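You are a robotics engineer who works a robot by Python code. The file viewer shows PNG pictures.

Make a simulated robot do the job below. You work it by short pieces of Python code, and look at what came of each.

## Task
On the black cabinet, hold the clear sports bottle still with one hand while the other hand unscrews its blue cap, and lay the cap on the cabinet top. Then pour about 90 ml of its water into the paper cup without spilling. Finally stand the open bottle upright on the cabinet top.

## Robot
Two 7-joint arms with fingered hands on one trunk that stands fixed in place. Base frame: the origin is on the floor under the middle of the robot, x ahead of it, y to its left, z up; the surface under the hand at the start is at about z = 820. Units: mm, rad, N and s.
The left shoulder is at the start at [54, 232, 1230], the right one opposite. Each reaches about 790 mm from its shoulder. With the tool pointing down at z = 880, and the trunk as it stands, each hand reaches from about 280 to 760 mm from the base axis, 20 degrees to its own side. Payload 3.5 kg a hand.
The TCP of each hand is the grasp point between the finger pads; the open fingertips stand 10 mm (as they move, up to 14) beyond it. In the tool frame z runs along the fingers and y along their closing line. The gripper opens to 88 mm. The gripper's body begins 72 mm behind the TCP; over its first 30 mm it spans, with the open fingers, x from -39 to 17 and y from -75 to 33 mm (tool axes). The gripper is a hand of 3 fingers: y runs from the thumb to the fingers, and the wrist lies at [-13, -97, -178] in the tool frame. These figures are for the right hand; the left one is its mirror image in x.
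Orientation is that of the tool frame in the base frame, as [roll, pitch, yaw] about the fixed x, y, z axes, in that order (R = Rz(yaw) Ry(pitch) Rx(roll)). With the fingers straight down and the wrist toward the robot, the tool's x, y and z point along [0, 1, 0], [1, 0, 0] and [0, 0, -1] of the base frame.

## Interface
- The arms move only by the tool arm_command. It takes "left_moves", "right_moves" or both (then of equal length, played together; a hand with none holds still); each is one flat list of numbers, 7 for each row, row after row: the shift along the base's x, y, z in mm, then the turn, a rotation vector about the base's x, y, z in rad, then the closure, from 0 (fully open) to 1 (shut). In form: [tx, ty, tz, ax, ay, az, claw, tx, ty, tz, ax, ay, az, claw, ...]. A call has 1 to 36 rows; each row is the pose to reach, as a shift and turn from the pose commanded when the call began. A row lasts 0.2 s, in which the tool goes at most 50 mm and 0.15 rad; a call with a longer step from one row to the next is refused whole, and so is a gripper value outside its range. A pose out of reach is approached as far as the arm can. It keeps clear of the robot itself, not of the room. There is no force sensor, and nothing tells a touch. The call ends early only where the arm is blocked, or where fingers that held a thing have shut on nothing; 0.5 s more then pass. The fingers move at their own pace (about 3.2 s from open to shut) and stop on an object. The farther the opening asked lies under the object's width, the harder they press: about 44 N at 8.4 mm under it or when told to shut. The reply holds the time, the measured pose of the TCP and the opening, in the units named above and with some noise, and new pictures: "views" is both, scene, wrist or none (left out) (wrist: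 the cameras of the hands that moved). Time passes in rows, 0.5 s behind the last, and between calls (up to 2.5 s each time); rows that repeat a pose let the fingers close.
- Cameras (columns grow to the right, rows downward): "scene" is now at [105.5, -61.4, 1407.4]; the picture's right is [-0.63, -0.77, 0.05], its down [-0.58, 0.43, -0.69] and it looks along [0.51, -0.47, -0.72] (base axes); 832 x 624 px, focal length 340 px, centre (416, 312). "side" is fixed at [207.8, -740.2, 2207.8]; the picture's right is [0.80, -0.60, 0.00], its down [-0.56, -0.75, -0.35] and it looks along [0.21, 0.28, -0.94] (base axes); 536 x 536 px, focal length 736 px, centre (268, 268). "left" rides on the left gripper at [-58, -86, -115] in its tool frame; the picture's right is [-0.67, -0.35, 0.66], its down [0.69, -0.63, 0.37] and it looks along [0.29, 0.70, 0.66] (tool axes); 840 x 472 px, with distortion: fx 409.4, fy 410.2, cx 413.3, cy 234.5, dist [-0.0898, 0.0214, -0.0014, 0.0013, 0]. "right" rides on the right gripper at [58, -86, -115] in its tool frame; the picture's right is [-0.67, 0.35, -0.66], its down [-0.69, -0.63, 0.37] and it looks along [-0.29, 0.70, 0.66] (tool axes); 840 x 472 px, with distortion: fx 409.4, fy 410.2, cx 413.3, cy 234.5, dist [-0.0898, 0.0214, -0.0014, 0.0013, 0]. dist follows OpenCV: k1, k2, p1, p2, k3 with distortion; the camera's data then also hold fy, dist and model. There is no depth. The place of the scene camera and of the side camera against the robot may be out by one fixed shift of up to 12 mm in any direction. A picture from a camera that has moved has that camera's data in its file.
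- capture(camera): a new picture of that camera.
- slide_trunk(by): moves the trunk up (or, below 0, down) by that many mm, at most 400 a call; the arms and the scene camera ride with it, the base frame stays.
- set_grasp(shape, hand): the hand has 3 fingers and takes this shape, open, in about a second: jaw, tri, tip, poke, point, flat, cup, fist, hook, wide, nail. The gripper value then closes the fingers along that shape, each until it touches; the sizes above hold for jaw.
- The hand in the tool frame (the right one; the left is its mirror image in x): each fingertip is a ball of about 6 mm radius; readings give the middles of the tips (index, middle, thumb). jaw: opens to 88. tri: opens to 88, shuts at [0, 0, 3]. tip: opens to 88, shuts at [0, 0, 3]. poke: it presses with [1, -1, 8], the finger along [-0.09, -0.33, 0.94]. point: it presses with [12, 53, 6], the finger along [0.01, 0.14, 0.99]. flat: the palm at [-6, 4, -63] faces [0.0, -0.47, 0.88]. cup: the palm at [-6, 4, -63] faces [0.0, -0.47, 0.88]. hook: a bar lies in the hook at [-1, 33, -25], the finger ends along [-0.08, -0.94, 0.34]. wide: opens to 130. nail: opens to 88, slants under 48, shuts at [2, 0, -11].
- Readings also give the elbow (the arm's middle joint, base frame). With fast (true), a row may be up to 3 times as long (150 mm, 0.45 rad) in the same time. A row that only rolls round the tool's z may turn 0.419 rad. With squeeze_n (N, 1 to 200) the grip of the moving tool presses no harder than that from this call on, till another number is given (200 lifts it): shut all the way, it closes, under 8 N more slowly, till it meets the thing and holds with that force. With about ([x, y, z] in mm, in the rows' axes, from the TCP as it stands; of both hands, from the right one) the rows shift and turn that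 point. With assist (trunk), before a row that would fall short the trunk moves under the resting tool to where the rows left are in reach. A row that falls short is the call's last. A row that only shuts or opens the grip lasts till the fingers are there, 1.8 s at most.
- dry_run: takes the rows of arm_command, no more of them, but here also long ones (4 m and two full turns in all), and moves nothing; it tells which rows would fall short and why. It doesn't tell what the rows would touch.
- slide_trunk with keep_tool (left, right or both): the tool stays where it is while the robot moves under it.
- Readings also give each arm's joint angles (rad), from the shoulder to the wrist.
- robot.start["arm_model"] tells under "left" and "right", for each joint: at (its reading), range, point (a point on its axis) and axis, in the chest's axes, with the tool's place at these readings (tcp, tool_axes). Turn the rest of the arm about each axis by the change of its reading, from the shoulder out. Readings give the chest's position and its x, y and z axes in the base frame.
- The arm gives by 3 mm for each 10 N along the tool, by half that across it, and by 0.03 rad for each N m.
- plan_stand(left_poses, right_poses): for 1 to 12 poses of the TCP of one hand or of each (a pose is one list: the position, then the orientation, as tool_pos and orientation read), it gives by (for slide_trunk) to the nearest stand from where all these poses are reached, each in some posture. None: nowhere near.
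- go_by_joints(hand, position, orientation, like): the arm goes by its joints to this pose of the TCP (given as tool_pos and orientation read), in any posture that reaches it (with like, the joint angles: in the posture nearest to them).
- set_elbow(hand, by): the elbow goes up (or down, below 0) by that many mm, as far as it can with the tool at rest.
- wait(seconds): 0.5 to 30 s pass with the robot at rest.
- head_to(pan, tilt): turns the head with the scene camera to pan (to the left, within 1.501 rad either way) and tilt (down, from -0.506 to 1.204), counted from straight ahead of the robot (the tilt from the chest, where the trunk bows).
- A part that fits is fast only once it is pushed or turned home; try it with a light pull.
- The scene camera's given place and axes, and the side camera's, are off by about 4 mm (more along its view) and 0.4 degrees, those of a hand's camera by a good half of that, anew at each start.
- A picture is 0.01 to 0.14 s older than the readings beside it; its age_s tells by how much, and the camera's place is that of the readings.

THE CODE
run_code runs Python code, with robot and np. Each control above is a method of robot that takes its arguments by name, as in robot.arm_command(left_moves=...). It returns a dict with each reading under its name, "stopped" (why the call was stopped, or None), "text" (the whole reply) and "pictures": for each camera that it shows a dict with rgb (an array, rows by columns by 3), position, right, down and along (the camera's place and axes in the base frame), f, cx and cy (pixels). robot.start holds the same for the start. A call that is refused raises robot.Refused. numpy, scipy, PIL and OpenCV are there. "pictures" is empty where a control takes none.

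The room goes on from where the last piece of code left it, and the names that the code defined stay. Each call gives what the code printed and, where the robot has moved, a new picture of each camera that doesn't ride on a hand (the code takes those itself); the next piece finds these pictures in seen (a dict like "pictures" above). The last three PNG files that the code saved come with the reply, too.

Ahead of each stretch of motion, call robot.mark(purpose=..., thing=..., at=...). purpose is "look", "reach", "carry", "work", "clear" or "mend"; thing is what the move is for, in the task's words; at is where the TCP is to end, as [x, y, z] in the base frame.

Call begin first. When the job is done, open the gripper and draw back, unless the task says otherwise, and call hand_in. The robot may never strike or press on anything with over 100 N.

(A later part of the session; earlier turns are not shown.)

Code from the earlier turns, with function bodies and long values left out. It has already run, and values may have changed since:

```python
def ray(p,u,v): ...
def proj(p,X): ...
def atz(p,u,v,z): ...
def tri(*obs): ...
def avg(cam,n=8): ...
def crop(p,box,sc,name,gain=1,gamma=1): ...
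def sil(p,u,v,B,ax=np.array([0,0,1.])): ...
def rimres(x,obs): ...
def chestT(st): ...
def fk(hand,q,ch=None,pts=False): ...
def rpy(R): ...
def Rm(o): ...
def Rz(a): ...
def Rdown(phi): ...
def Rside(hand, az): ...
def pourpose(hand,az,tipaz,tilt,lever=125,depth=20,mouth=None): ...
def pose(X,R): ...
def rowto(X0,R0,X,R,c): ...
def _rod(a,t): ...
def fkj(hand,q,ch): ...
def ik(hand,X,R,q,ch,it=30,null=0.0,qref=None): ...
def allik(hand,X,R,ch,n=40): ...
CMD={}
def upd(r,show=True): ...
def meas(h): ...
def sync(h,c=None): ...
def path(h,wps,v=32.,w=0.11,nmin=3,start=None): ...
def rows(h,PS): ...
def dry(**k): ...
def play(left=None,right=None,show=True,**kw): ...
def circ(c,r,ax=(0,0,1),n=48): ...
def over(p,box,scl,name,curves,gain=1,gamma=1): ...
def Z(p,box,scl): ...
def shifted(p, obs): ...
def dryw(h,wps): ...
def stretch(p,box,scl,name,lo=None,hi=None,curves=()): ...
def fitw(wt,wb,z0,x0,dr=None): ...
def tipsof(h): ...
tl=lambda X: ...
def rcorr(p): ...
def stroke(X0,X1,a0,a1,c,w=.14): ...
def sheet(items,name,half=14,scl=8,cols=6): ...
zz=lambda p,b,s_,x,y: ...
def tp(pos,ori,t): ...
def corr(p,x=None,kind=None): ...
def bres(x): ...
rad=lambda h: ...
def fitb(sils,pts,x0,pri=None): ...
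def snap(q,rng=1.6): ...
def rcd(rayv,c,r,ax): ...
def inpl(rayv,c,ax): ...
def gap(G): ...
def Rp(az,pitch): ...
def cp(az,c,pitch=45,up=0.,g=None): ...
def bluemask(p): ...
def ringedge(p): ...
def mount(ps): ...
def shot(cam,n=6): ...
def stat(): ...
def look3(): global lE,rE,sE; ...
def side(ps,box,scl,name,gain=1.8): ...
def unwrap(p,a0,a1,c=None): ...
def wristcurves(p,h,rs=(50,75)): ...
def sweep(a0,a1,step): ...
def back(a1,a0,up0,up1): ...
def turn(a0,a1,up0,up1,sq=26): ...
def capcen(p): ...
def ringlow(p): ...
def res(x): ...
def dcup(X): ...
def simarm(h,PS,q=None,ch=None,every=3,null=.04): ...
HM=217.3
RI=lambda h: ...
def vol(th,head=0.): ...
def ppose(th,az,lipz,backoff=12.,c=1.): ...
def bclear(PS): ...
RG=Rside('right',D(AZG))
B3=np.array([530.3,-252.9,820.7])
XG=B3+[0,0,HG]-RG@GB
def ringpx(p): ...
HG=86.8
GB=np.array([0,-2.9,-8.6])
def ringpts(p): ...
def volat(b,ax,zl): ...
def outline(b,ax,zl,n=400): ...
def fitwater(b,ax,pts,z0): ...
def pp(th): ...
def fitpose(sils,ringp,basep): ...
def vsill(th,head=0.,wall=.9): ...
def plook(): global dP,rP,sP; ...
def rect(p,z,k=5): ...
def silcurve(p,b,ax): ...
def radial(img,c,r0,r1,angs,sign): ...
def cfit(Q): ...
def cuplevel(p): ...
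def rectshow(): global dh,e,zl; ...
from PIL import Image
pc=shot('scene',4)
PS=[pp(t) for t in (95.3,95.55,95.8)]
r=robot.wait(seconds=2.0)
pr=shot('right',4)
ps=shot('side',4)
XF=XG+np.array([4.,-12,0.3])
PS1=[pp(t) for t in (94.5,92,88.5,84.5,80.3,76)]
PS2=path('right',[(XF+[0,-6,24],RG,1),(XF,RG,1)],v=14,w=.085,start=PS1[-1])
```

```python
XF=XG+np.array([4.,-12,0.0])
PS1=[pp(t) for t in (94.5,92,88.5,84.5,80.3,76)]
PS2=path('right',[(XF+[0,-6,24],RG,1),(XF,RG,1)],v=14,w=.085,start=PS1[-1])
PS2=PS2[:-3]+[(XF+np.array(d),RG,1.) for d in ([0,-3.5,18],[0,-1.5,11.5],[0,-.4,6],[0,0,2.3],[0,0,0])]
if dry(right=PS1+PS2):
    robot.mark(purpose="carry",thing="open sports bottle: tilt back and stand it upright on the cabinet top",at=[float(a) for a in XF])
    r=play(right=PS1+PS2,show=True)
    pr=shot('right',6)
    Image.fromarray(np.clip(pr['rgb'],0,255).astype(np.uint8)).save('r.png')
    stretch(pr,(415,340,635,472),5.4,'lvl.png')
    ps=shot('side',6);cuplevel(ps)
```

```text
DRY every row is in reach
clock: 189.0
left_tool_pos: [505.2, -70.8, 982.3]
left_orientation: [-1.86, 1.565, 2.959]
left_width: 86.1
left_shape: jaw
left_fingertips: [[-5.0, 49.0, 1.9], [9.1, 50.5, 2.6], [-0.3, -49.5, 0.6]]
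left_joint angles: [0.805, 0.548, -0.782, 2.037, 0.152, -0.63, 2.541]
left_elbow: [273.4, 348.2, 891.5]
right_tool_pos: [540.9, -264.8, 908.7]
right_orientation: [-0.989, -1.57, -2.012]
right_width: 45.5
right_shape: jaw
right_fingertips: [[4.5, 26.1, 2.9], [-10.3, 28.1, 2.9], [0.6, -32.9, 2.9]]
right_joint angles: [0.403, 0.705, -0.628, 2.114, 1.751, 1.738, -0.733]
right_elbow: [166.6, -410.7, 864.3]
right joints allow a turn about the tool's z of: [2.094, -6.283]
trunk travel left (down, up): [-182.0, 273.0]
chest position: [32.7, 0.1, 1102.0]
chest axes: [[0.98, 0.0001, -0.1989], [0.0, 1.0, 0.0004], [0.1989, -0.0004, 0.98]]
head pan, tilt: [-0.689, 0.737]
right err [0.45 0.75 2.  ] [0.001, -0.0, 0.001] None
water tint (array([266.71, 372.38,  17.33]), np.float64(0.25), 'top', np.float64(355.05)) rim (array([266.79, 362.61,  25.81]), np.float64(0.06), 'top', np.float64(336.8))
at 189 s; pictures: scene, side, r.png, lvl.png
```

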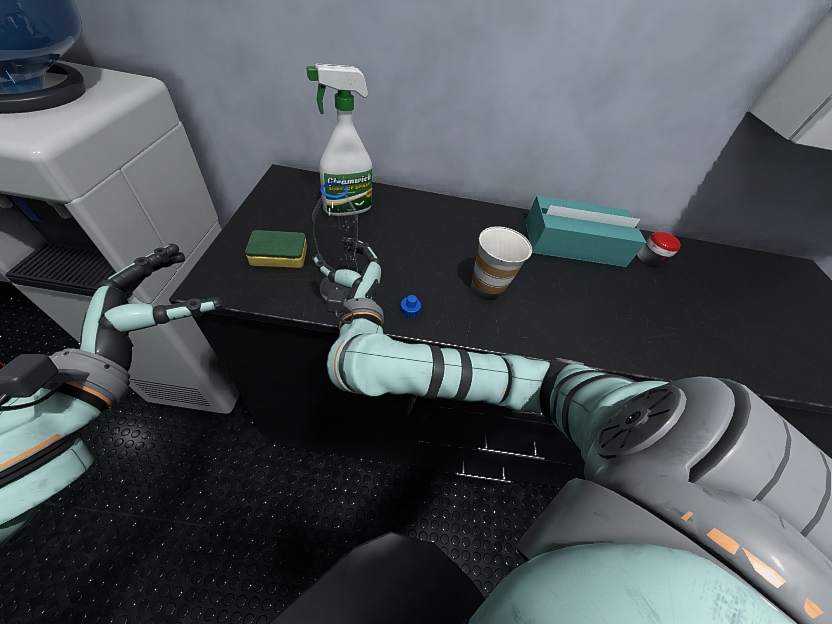

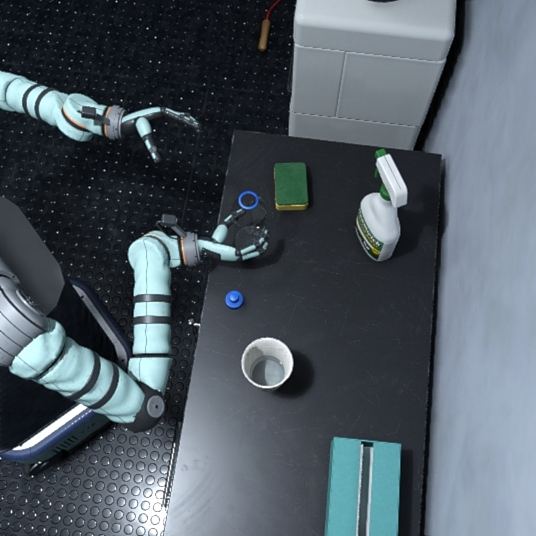

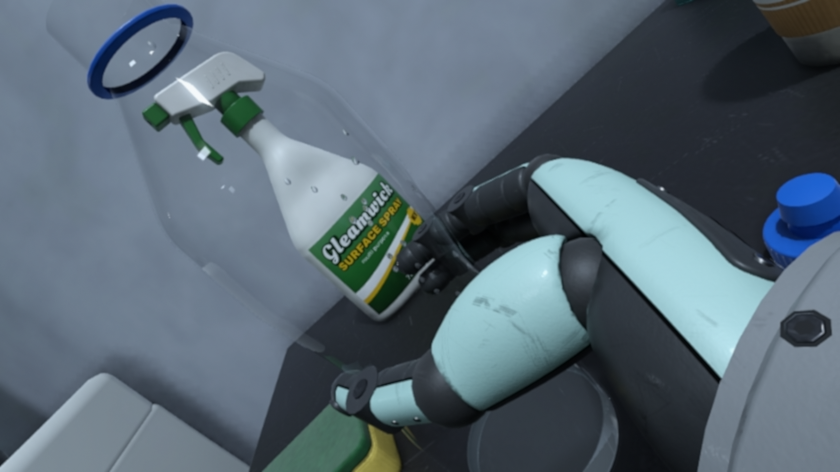

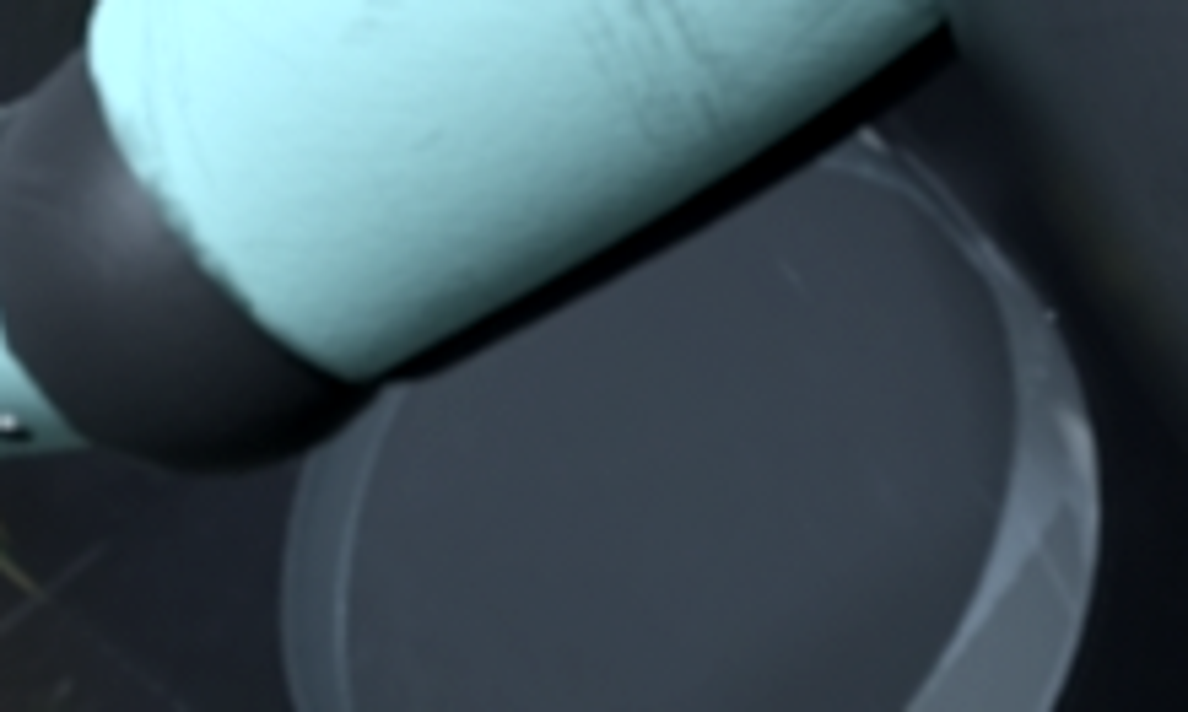

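```python
pr=shot('right',6)
z=Z(pr,(415,340),5.4)
wt=[z(*q) for q in [(305,460),(288,530),(281,610),(290,700),(850,172),(930,215),(990,285),(1015,400),(1005,500),(970,610),(915,700)]]
wb=[z(*q) for q in [(385,400),(350,500),(333,610),(340,700),(1080,390),(1100,500),(1090,600),(1055,700)]]
for z0 in (821,823,825):
    fitw(wt,wb,z0,[531,-264],0);fitw(wt,wb,z0,[531,-264])
stretch(pr,(415,340,635,472),5.4,'lvl.png',lo=15,hi=110)
print(meas('right'))
```

```text
[ 538.41 -265.16    7.92   34.31   33.  ] 2.85 V 29.3
[ 538.08 -265.25    8.5    33.29   35.56] 1.95 V 29.6
[ 536.75 -264.25    7.81   33.85   33.  ] 2.81 V 28.1
[ 536.42 -264.34    8.39   32.83   35.08] 1.93 V 28.4
[ 535.09 -263.34    7.7    33.38   33.  ] 2.77 V 27.0
[ 534.76 -263.43    8.27   32.38   34.59] 1.9 V 27.2
(array([ 540.9, -264.8,  908.7]), array([[-0.  ,  0.14,  0.99],
       [-0.  , -0.99,  0.14],
       [ 1.  , -0.  ,  0.  ]]))
at 189 s; pictures: lvl.png
```

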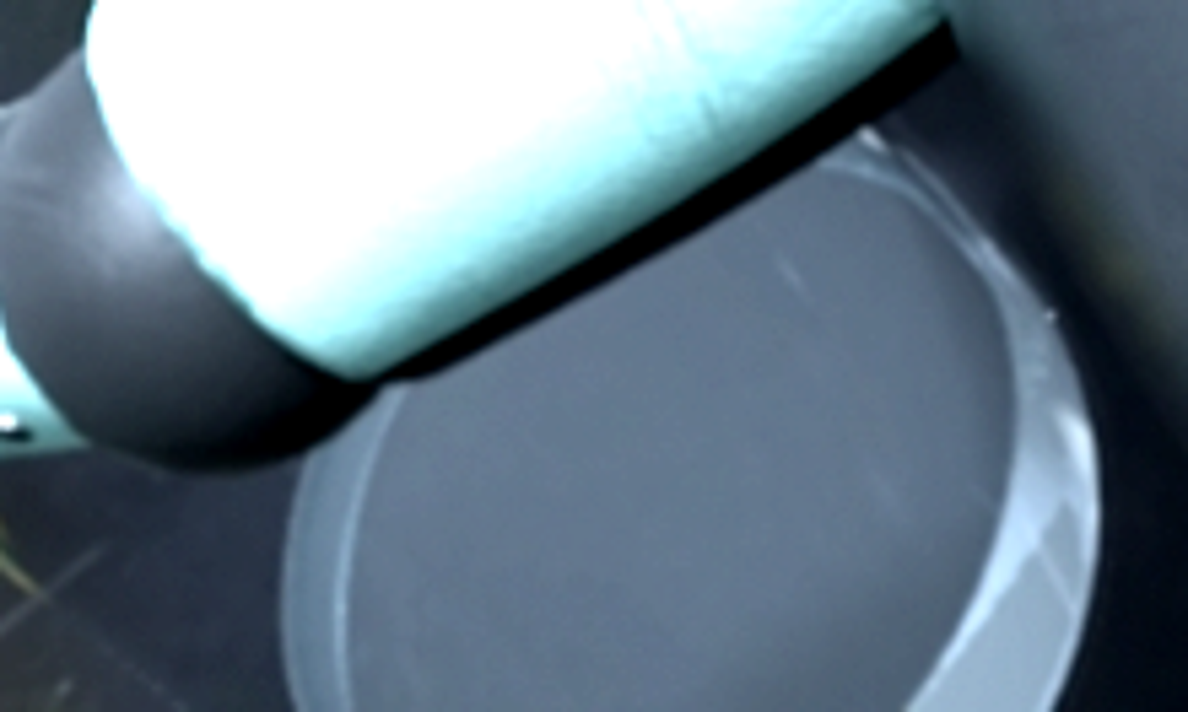

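```python
X0=XF+[0,0,-1.0]
XE=X0-120*RG[:,2]+[0,0,12]
PSR=path('right',[(X0-55*RG[:,2]+[0,0,1],RG,0),(XE,RG,0)],v=20,start=(X0,RG,0.))
print(len(PSR));dry(right=PSR)
print(XE)
try:
    print(simarm('right',PSR))
except Exception as e: print('sim',e)
```

```text
9
DRY every row is in reach
[ 421.62 -282.25  917.7 ]
0 [ 535. -266.  906.] [ 0.38  0.71 -0.63  2.13  1.73  1.75 -0.73] 0.0 elb [ 160. -413.  863.] wr [ 342. -193.  896.] cup 148
3 [ 489. -273.  907.] [ 0.25  0.74 -0.63  2.27  1.65  1.78 -0.76] 0.0 elb [ 121. -424.  862.] wr [ 296. -199.  897.] cup 129
6 [ 438. -280.  914.] [ 0.1   0.77 -0.62  2.42  1.56  1.81 -0.78] 0.0 elb [  76. -435.  866.] wr [ 245. -206.  904.] cup 121
8 [ 422. -282.  918.] [ 0.04  0.78 -0.62  2.47  1.53  1.81 -0.79] 0.0 elb [  60. -438.  869.] wr [ 229. -209.  908.] cup 121
[ 0.04  0.78 -0.62  2.47  1.53  1.81 -0.79]
at 189 s; pictures: scene, side
```

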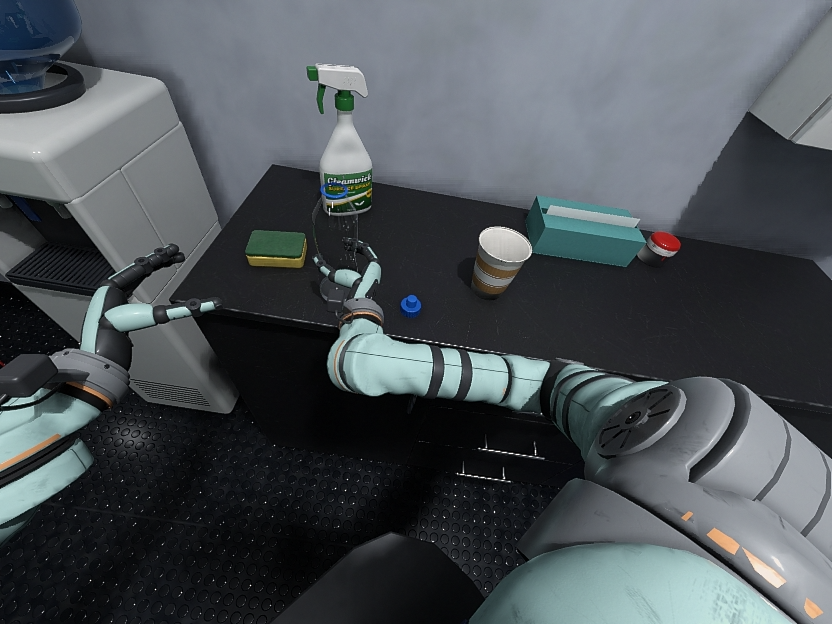

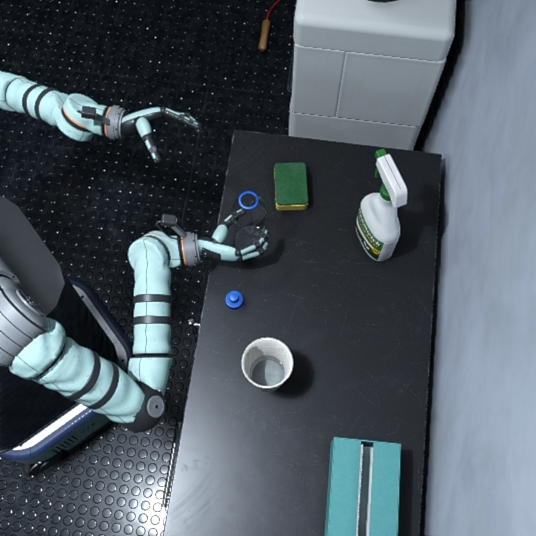

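```python
XE=np.array([420.,-272,936])
robot.mark(purpose="clear",thing="open sports bottle standing on the cabinet top",at=[float(a) for a in XE])
ring0=ringpx(shot('right',2))
r=play(right=[(X0,RG,1.),(X0,RG,0.)],show=False)
print(r['right_width'],r['right_fingertips'])
pr=shot('right',6);print(ring0,ringpx(pr))
Image.fromarray(np.clip(pr['rgb'],0,255).astype(np.uint8)).save('r.png')
stretch(pr,(415,340,635,472),5.4,'lvl.png',lo=15,hi=120)
```

```text
right err [0.55 0.05 0.3 ] [0.001, 0.001, 0.002] None
81.8 [[5.1, 48.9, 2.4], [-9.9, 50.8, 3.0], [0.0, -49.5, 1.0]]
[ 88   5 191  97] [ 80   2 183  96]
at 192 s; pictures: scene, side, r.png, lvl.png
```

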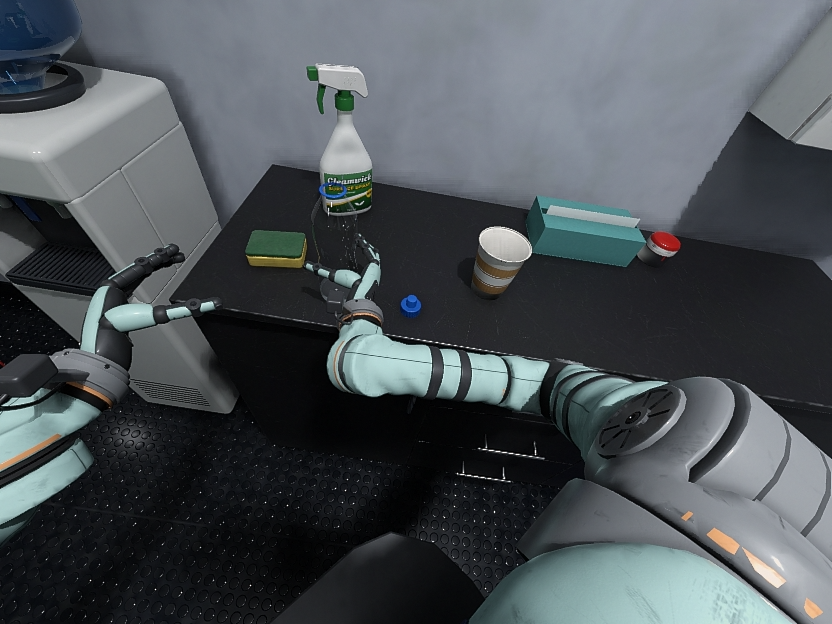

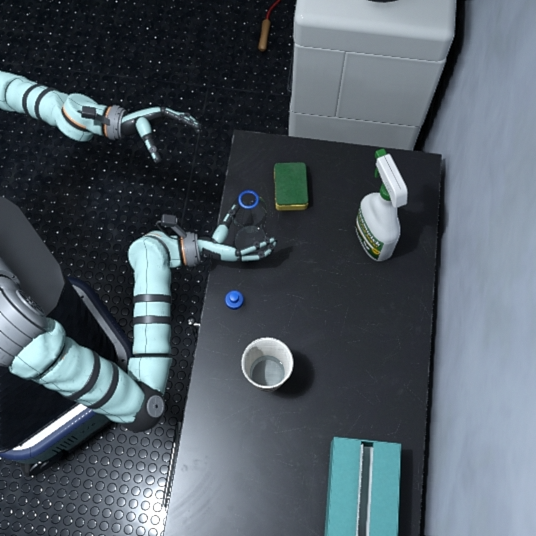

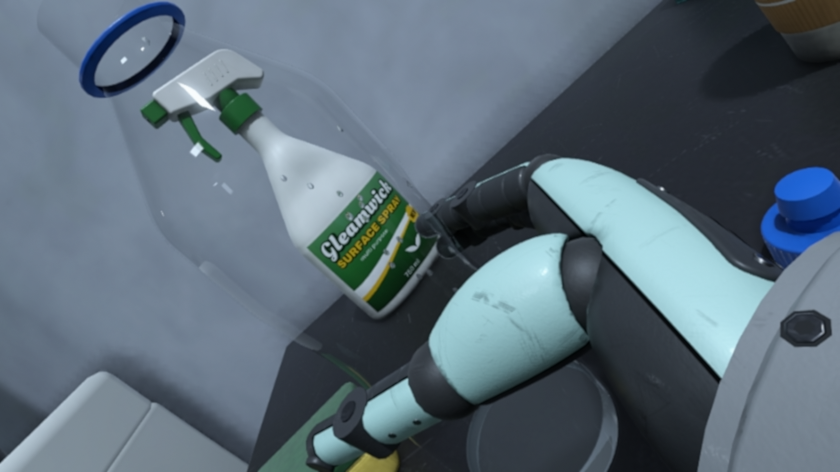

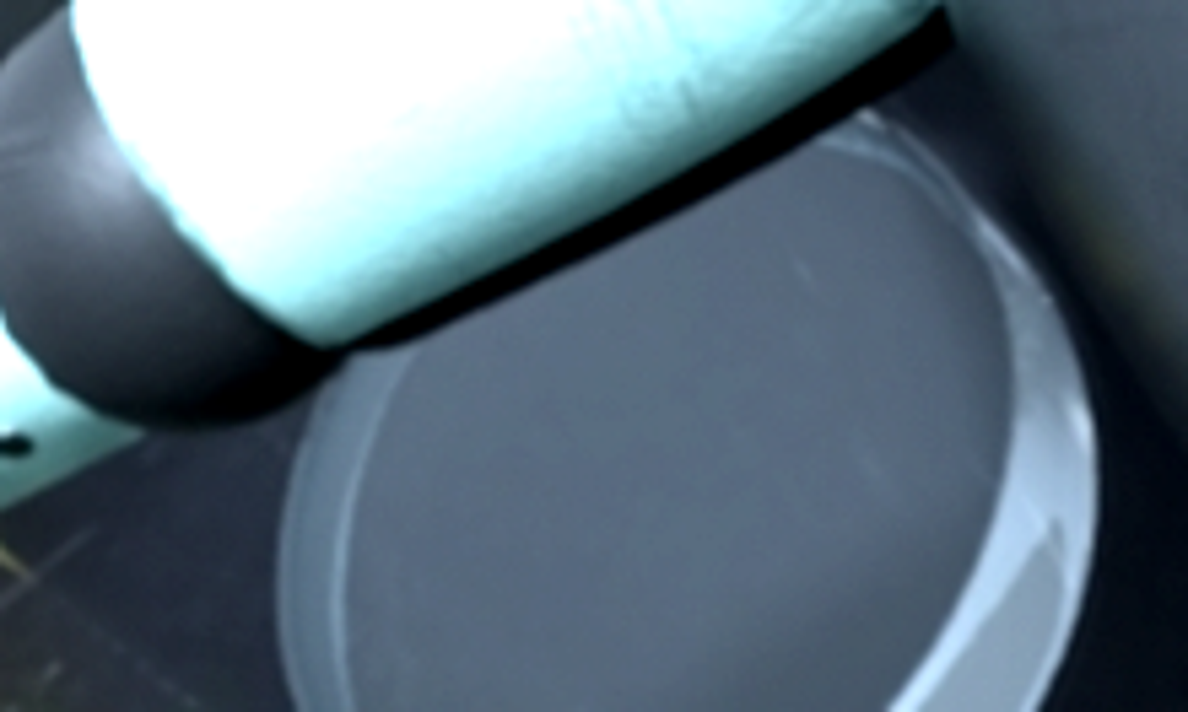

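```python
PSR=path('right',[(X0-52*RG[:,2]+[0,0,1],RG,0),(XE,RG,0)],v=20)
if not dry(right=PSR):
    XE=X0-120*RG[:,2]+[0,0,12]
    PSR=path('right',[(X0-55*RG[:,2]+[0,0,1],RG,0),(XE,RG,0)],v=20)
    robot.mark(purpose="clear",thing="open sports bottle standing on the cabinet top",at=[float(a) for a in XE])
r=play(right=PSR,show=False)
pr=shot('right',6)
Image.fromarray(np.clip(pr['rgb'],0,255).astype(np.uint8)).save('r.png')
ps=shot('side',6);cuplevel(ps)
a=robot.start['pictures']['side']['rgb'][110:536,150:460];b=ps['rgb'][110:536,150:460]
im=Image.fromarray(np.clip(np.hstack([a,b]).astype(float)*1.4,0,255).astype(np.uint8));im.resize((im.width*2,im.height*2),Image.BICUBIC).save('cmp.png')
pc=shot('scene',6);stretch(pc,(230,160,700,380),3,'sc.png',lo=0,hi=150)
```

```text
DRY every row is in reach
right err [ 1.  -0.2  0.5] [0.001, 0.001, 0.002] None
water tint (array([266.73, 372.31,  17.28]), np.float64(0.26), 'top', np.float64(355.04)) rim (array([266.79, 362.62,  25.81]), np.float64(0.06), 'top', np.float64(336.81))
at 201 s; pictures: scene, side, r.png, cmp.png, sc.png
```

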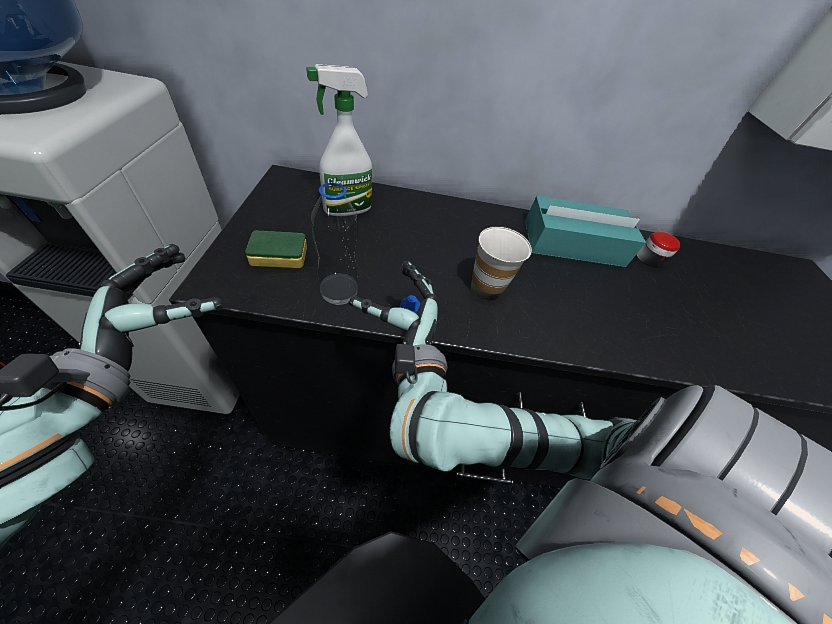

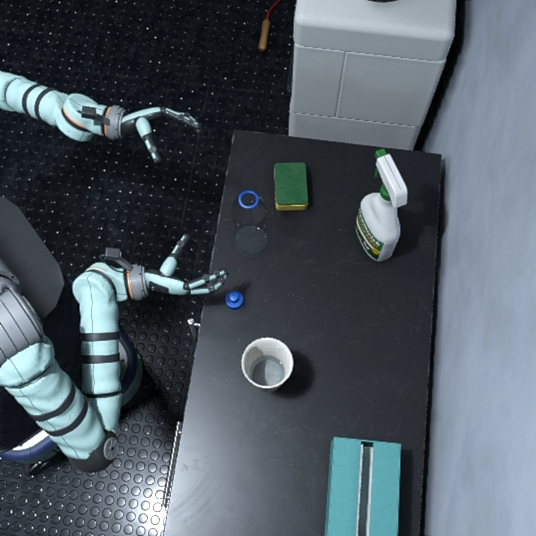

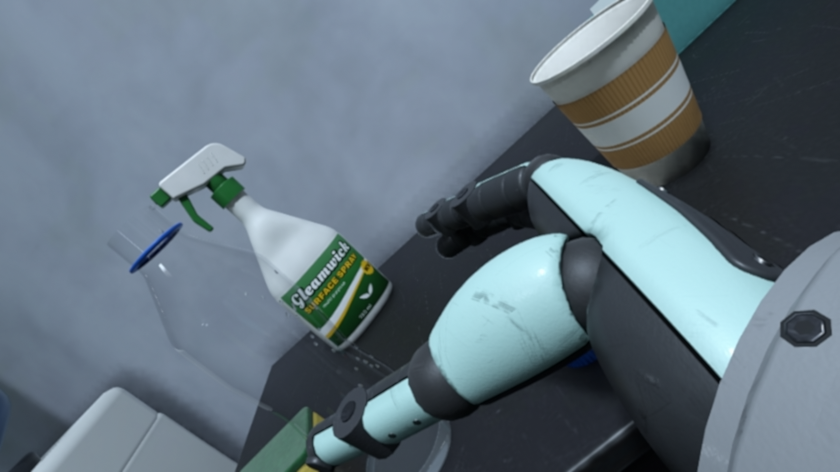

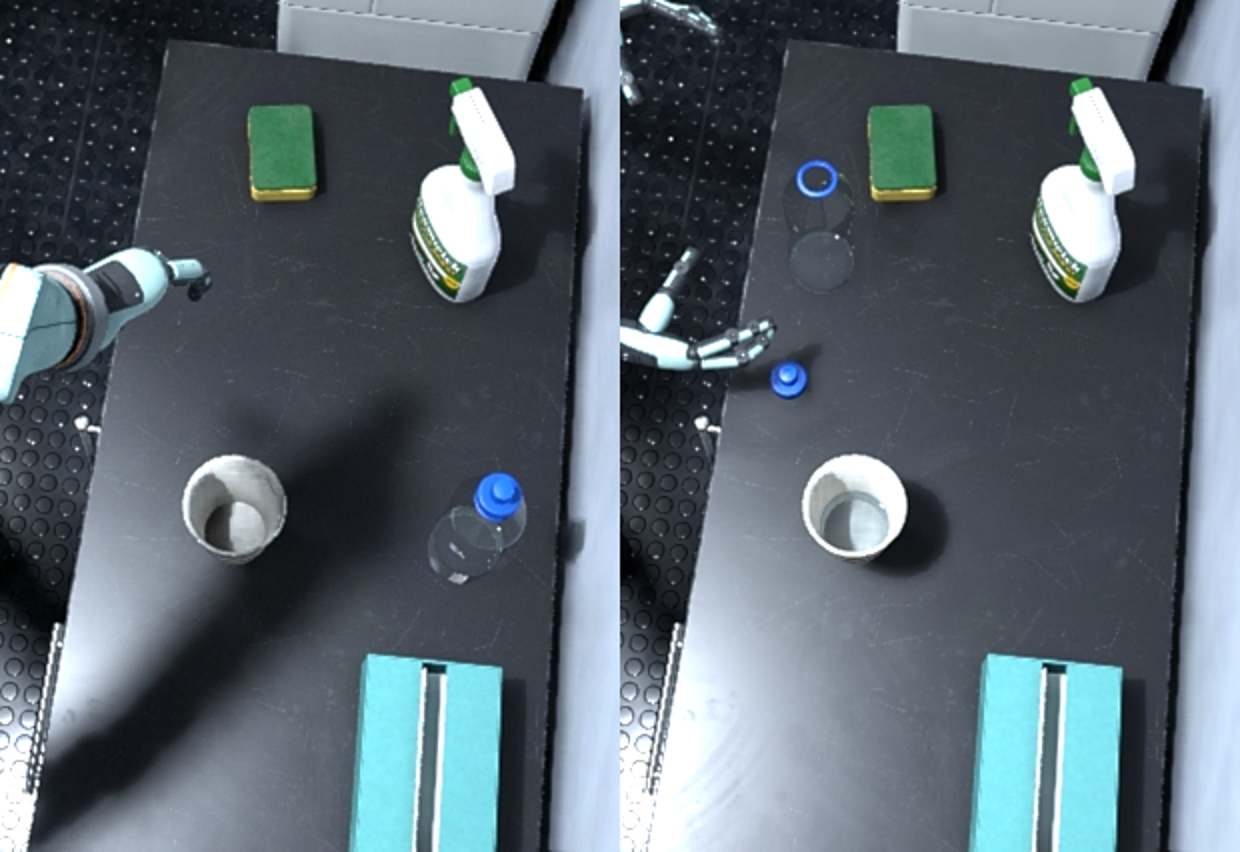

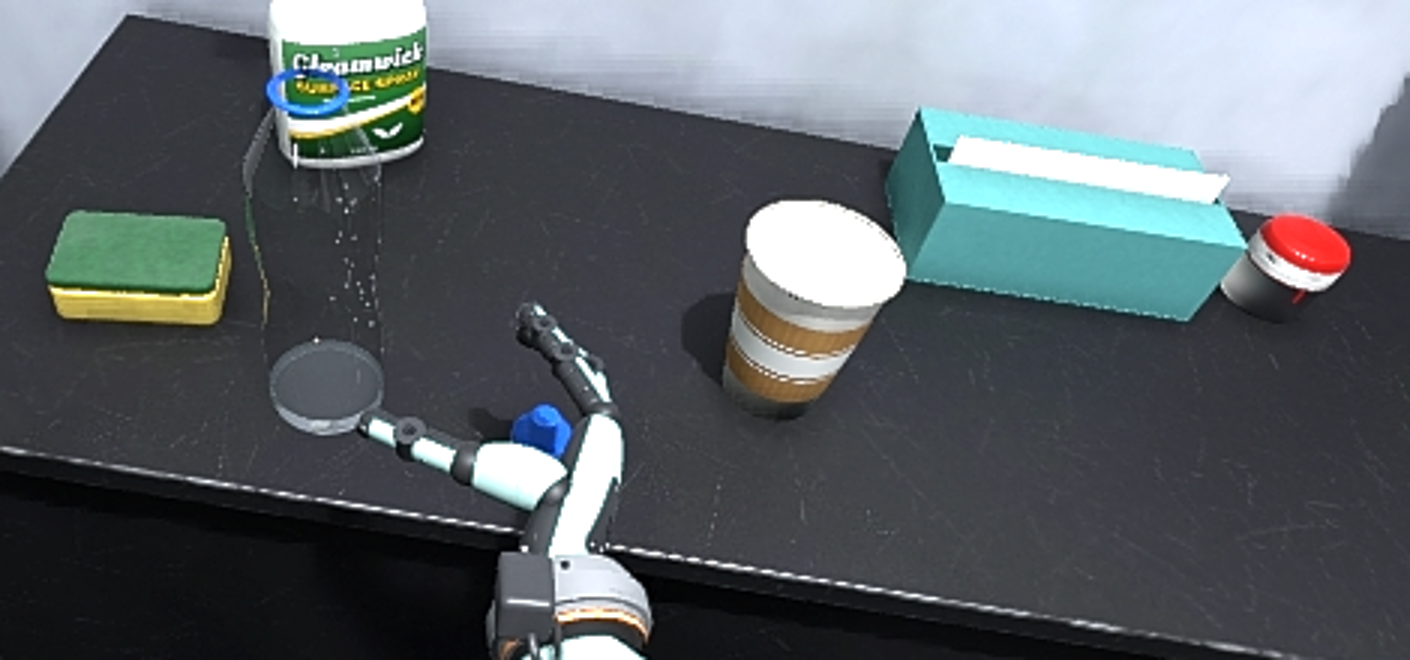

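Request:
hand_in()

```text
Handed in.
```

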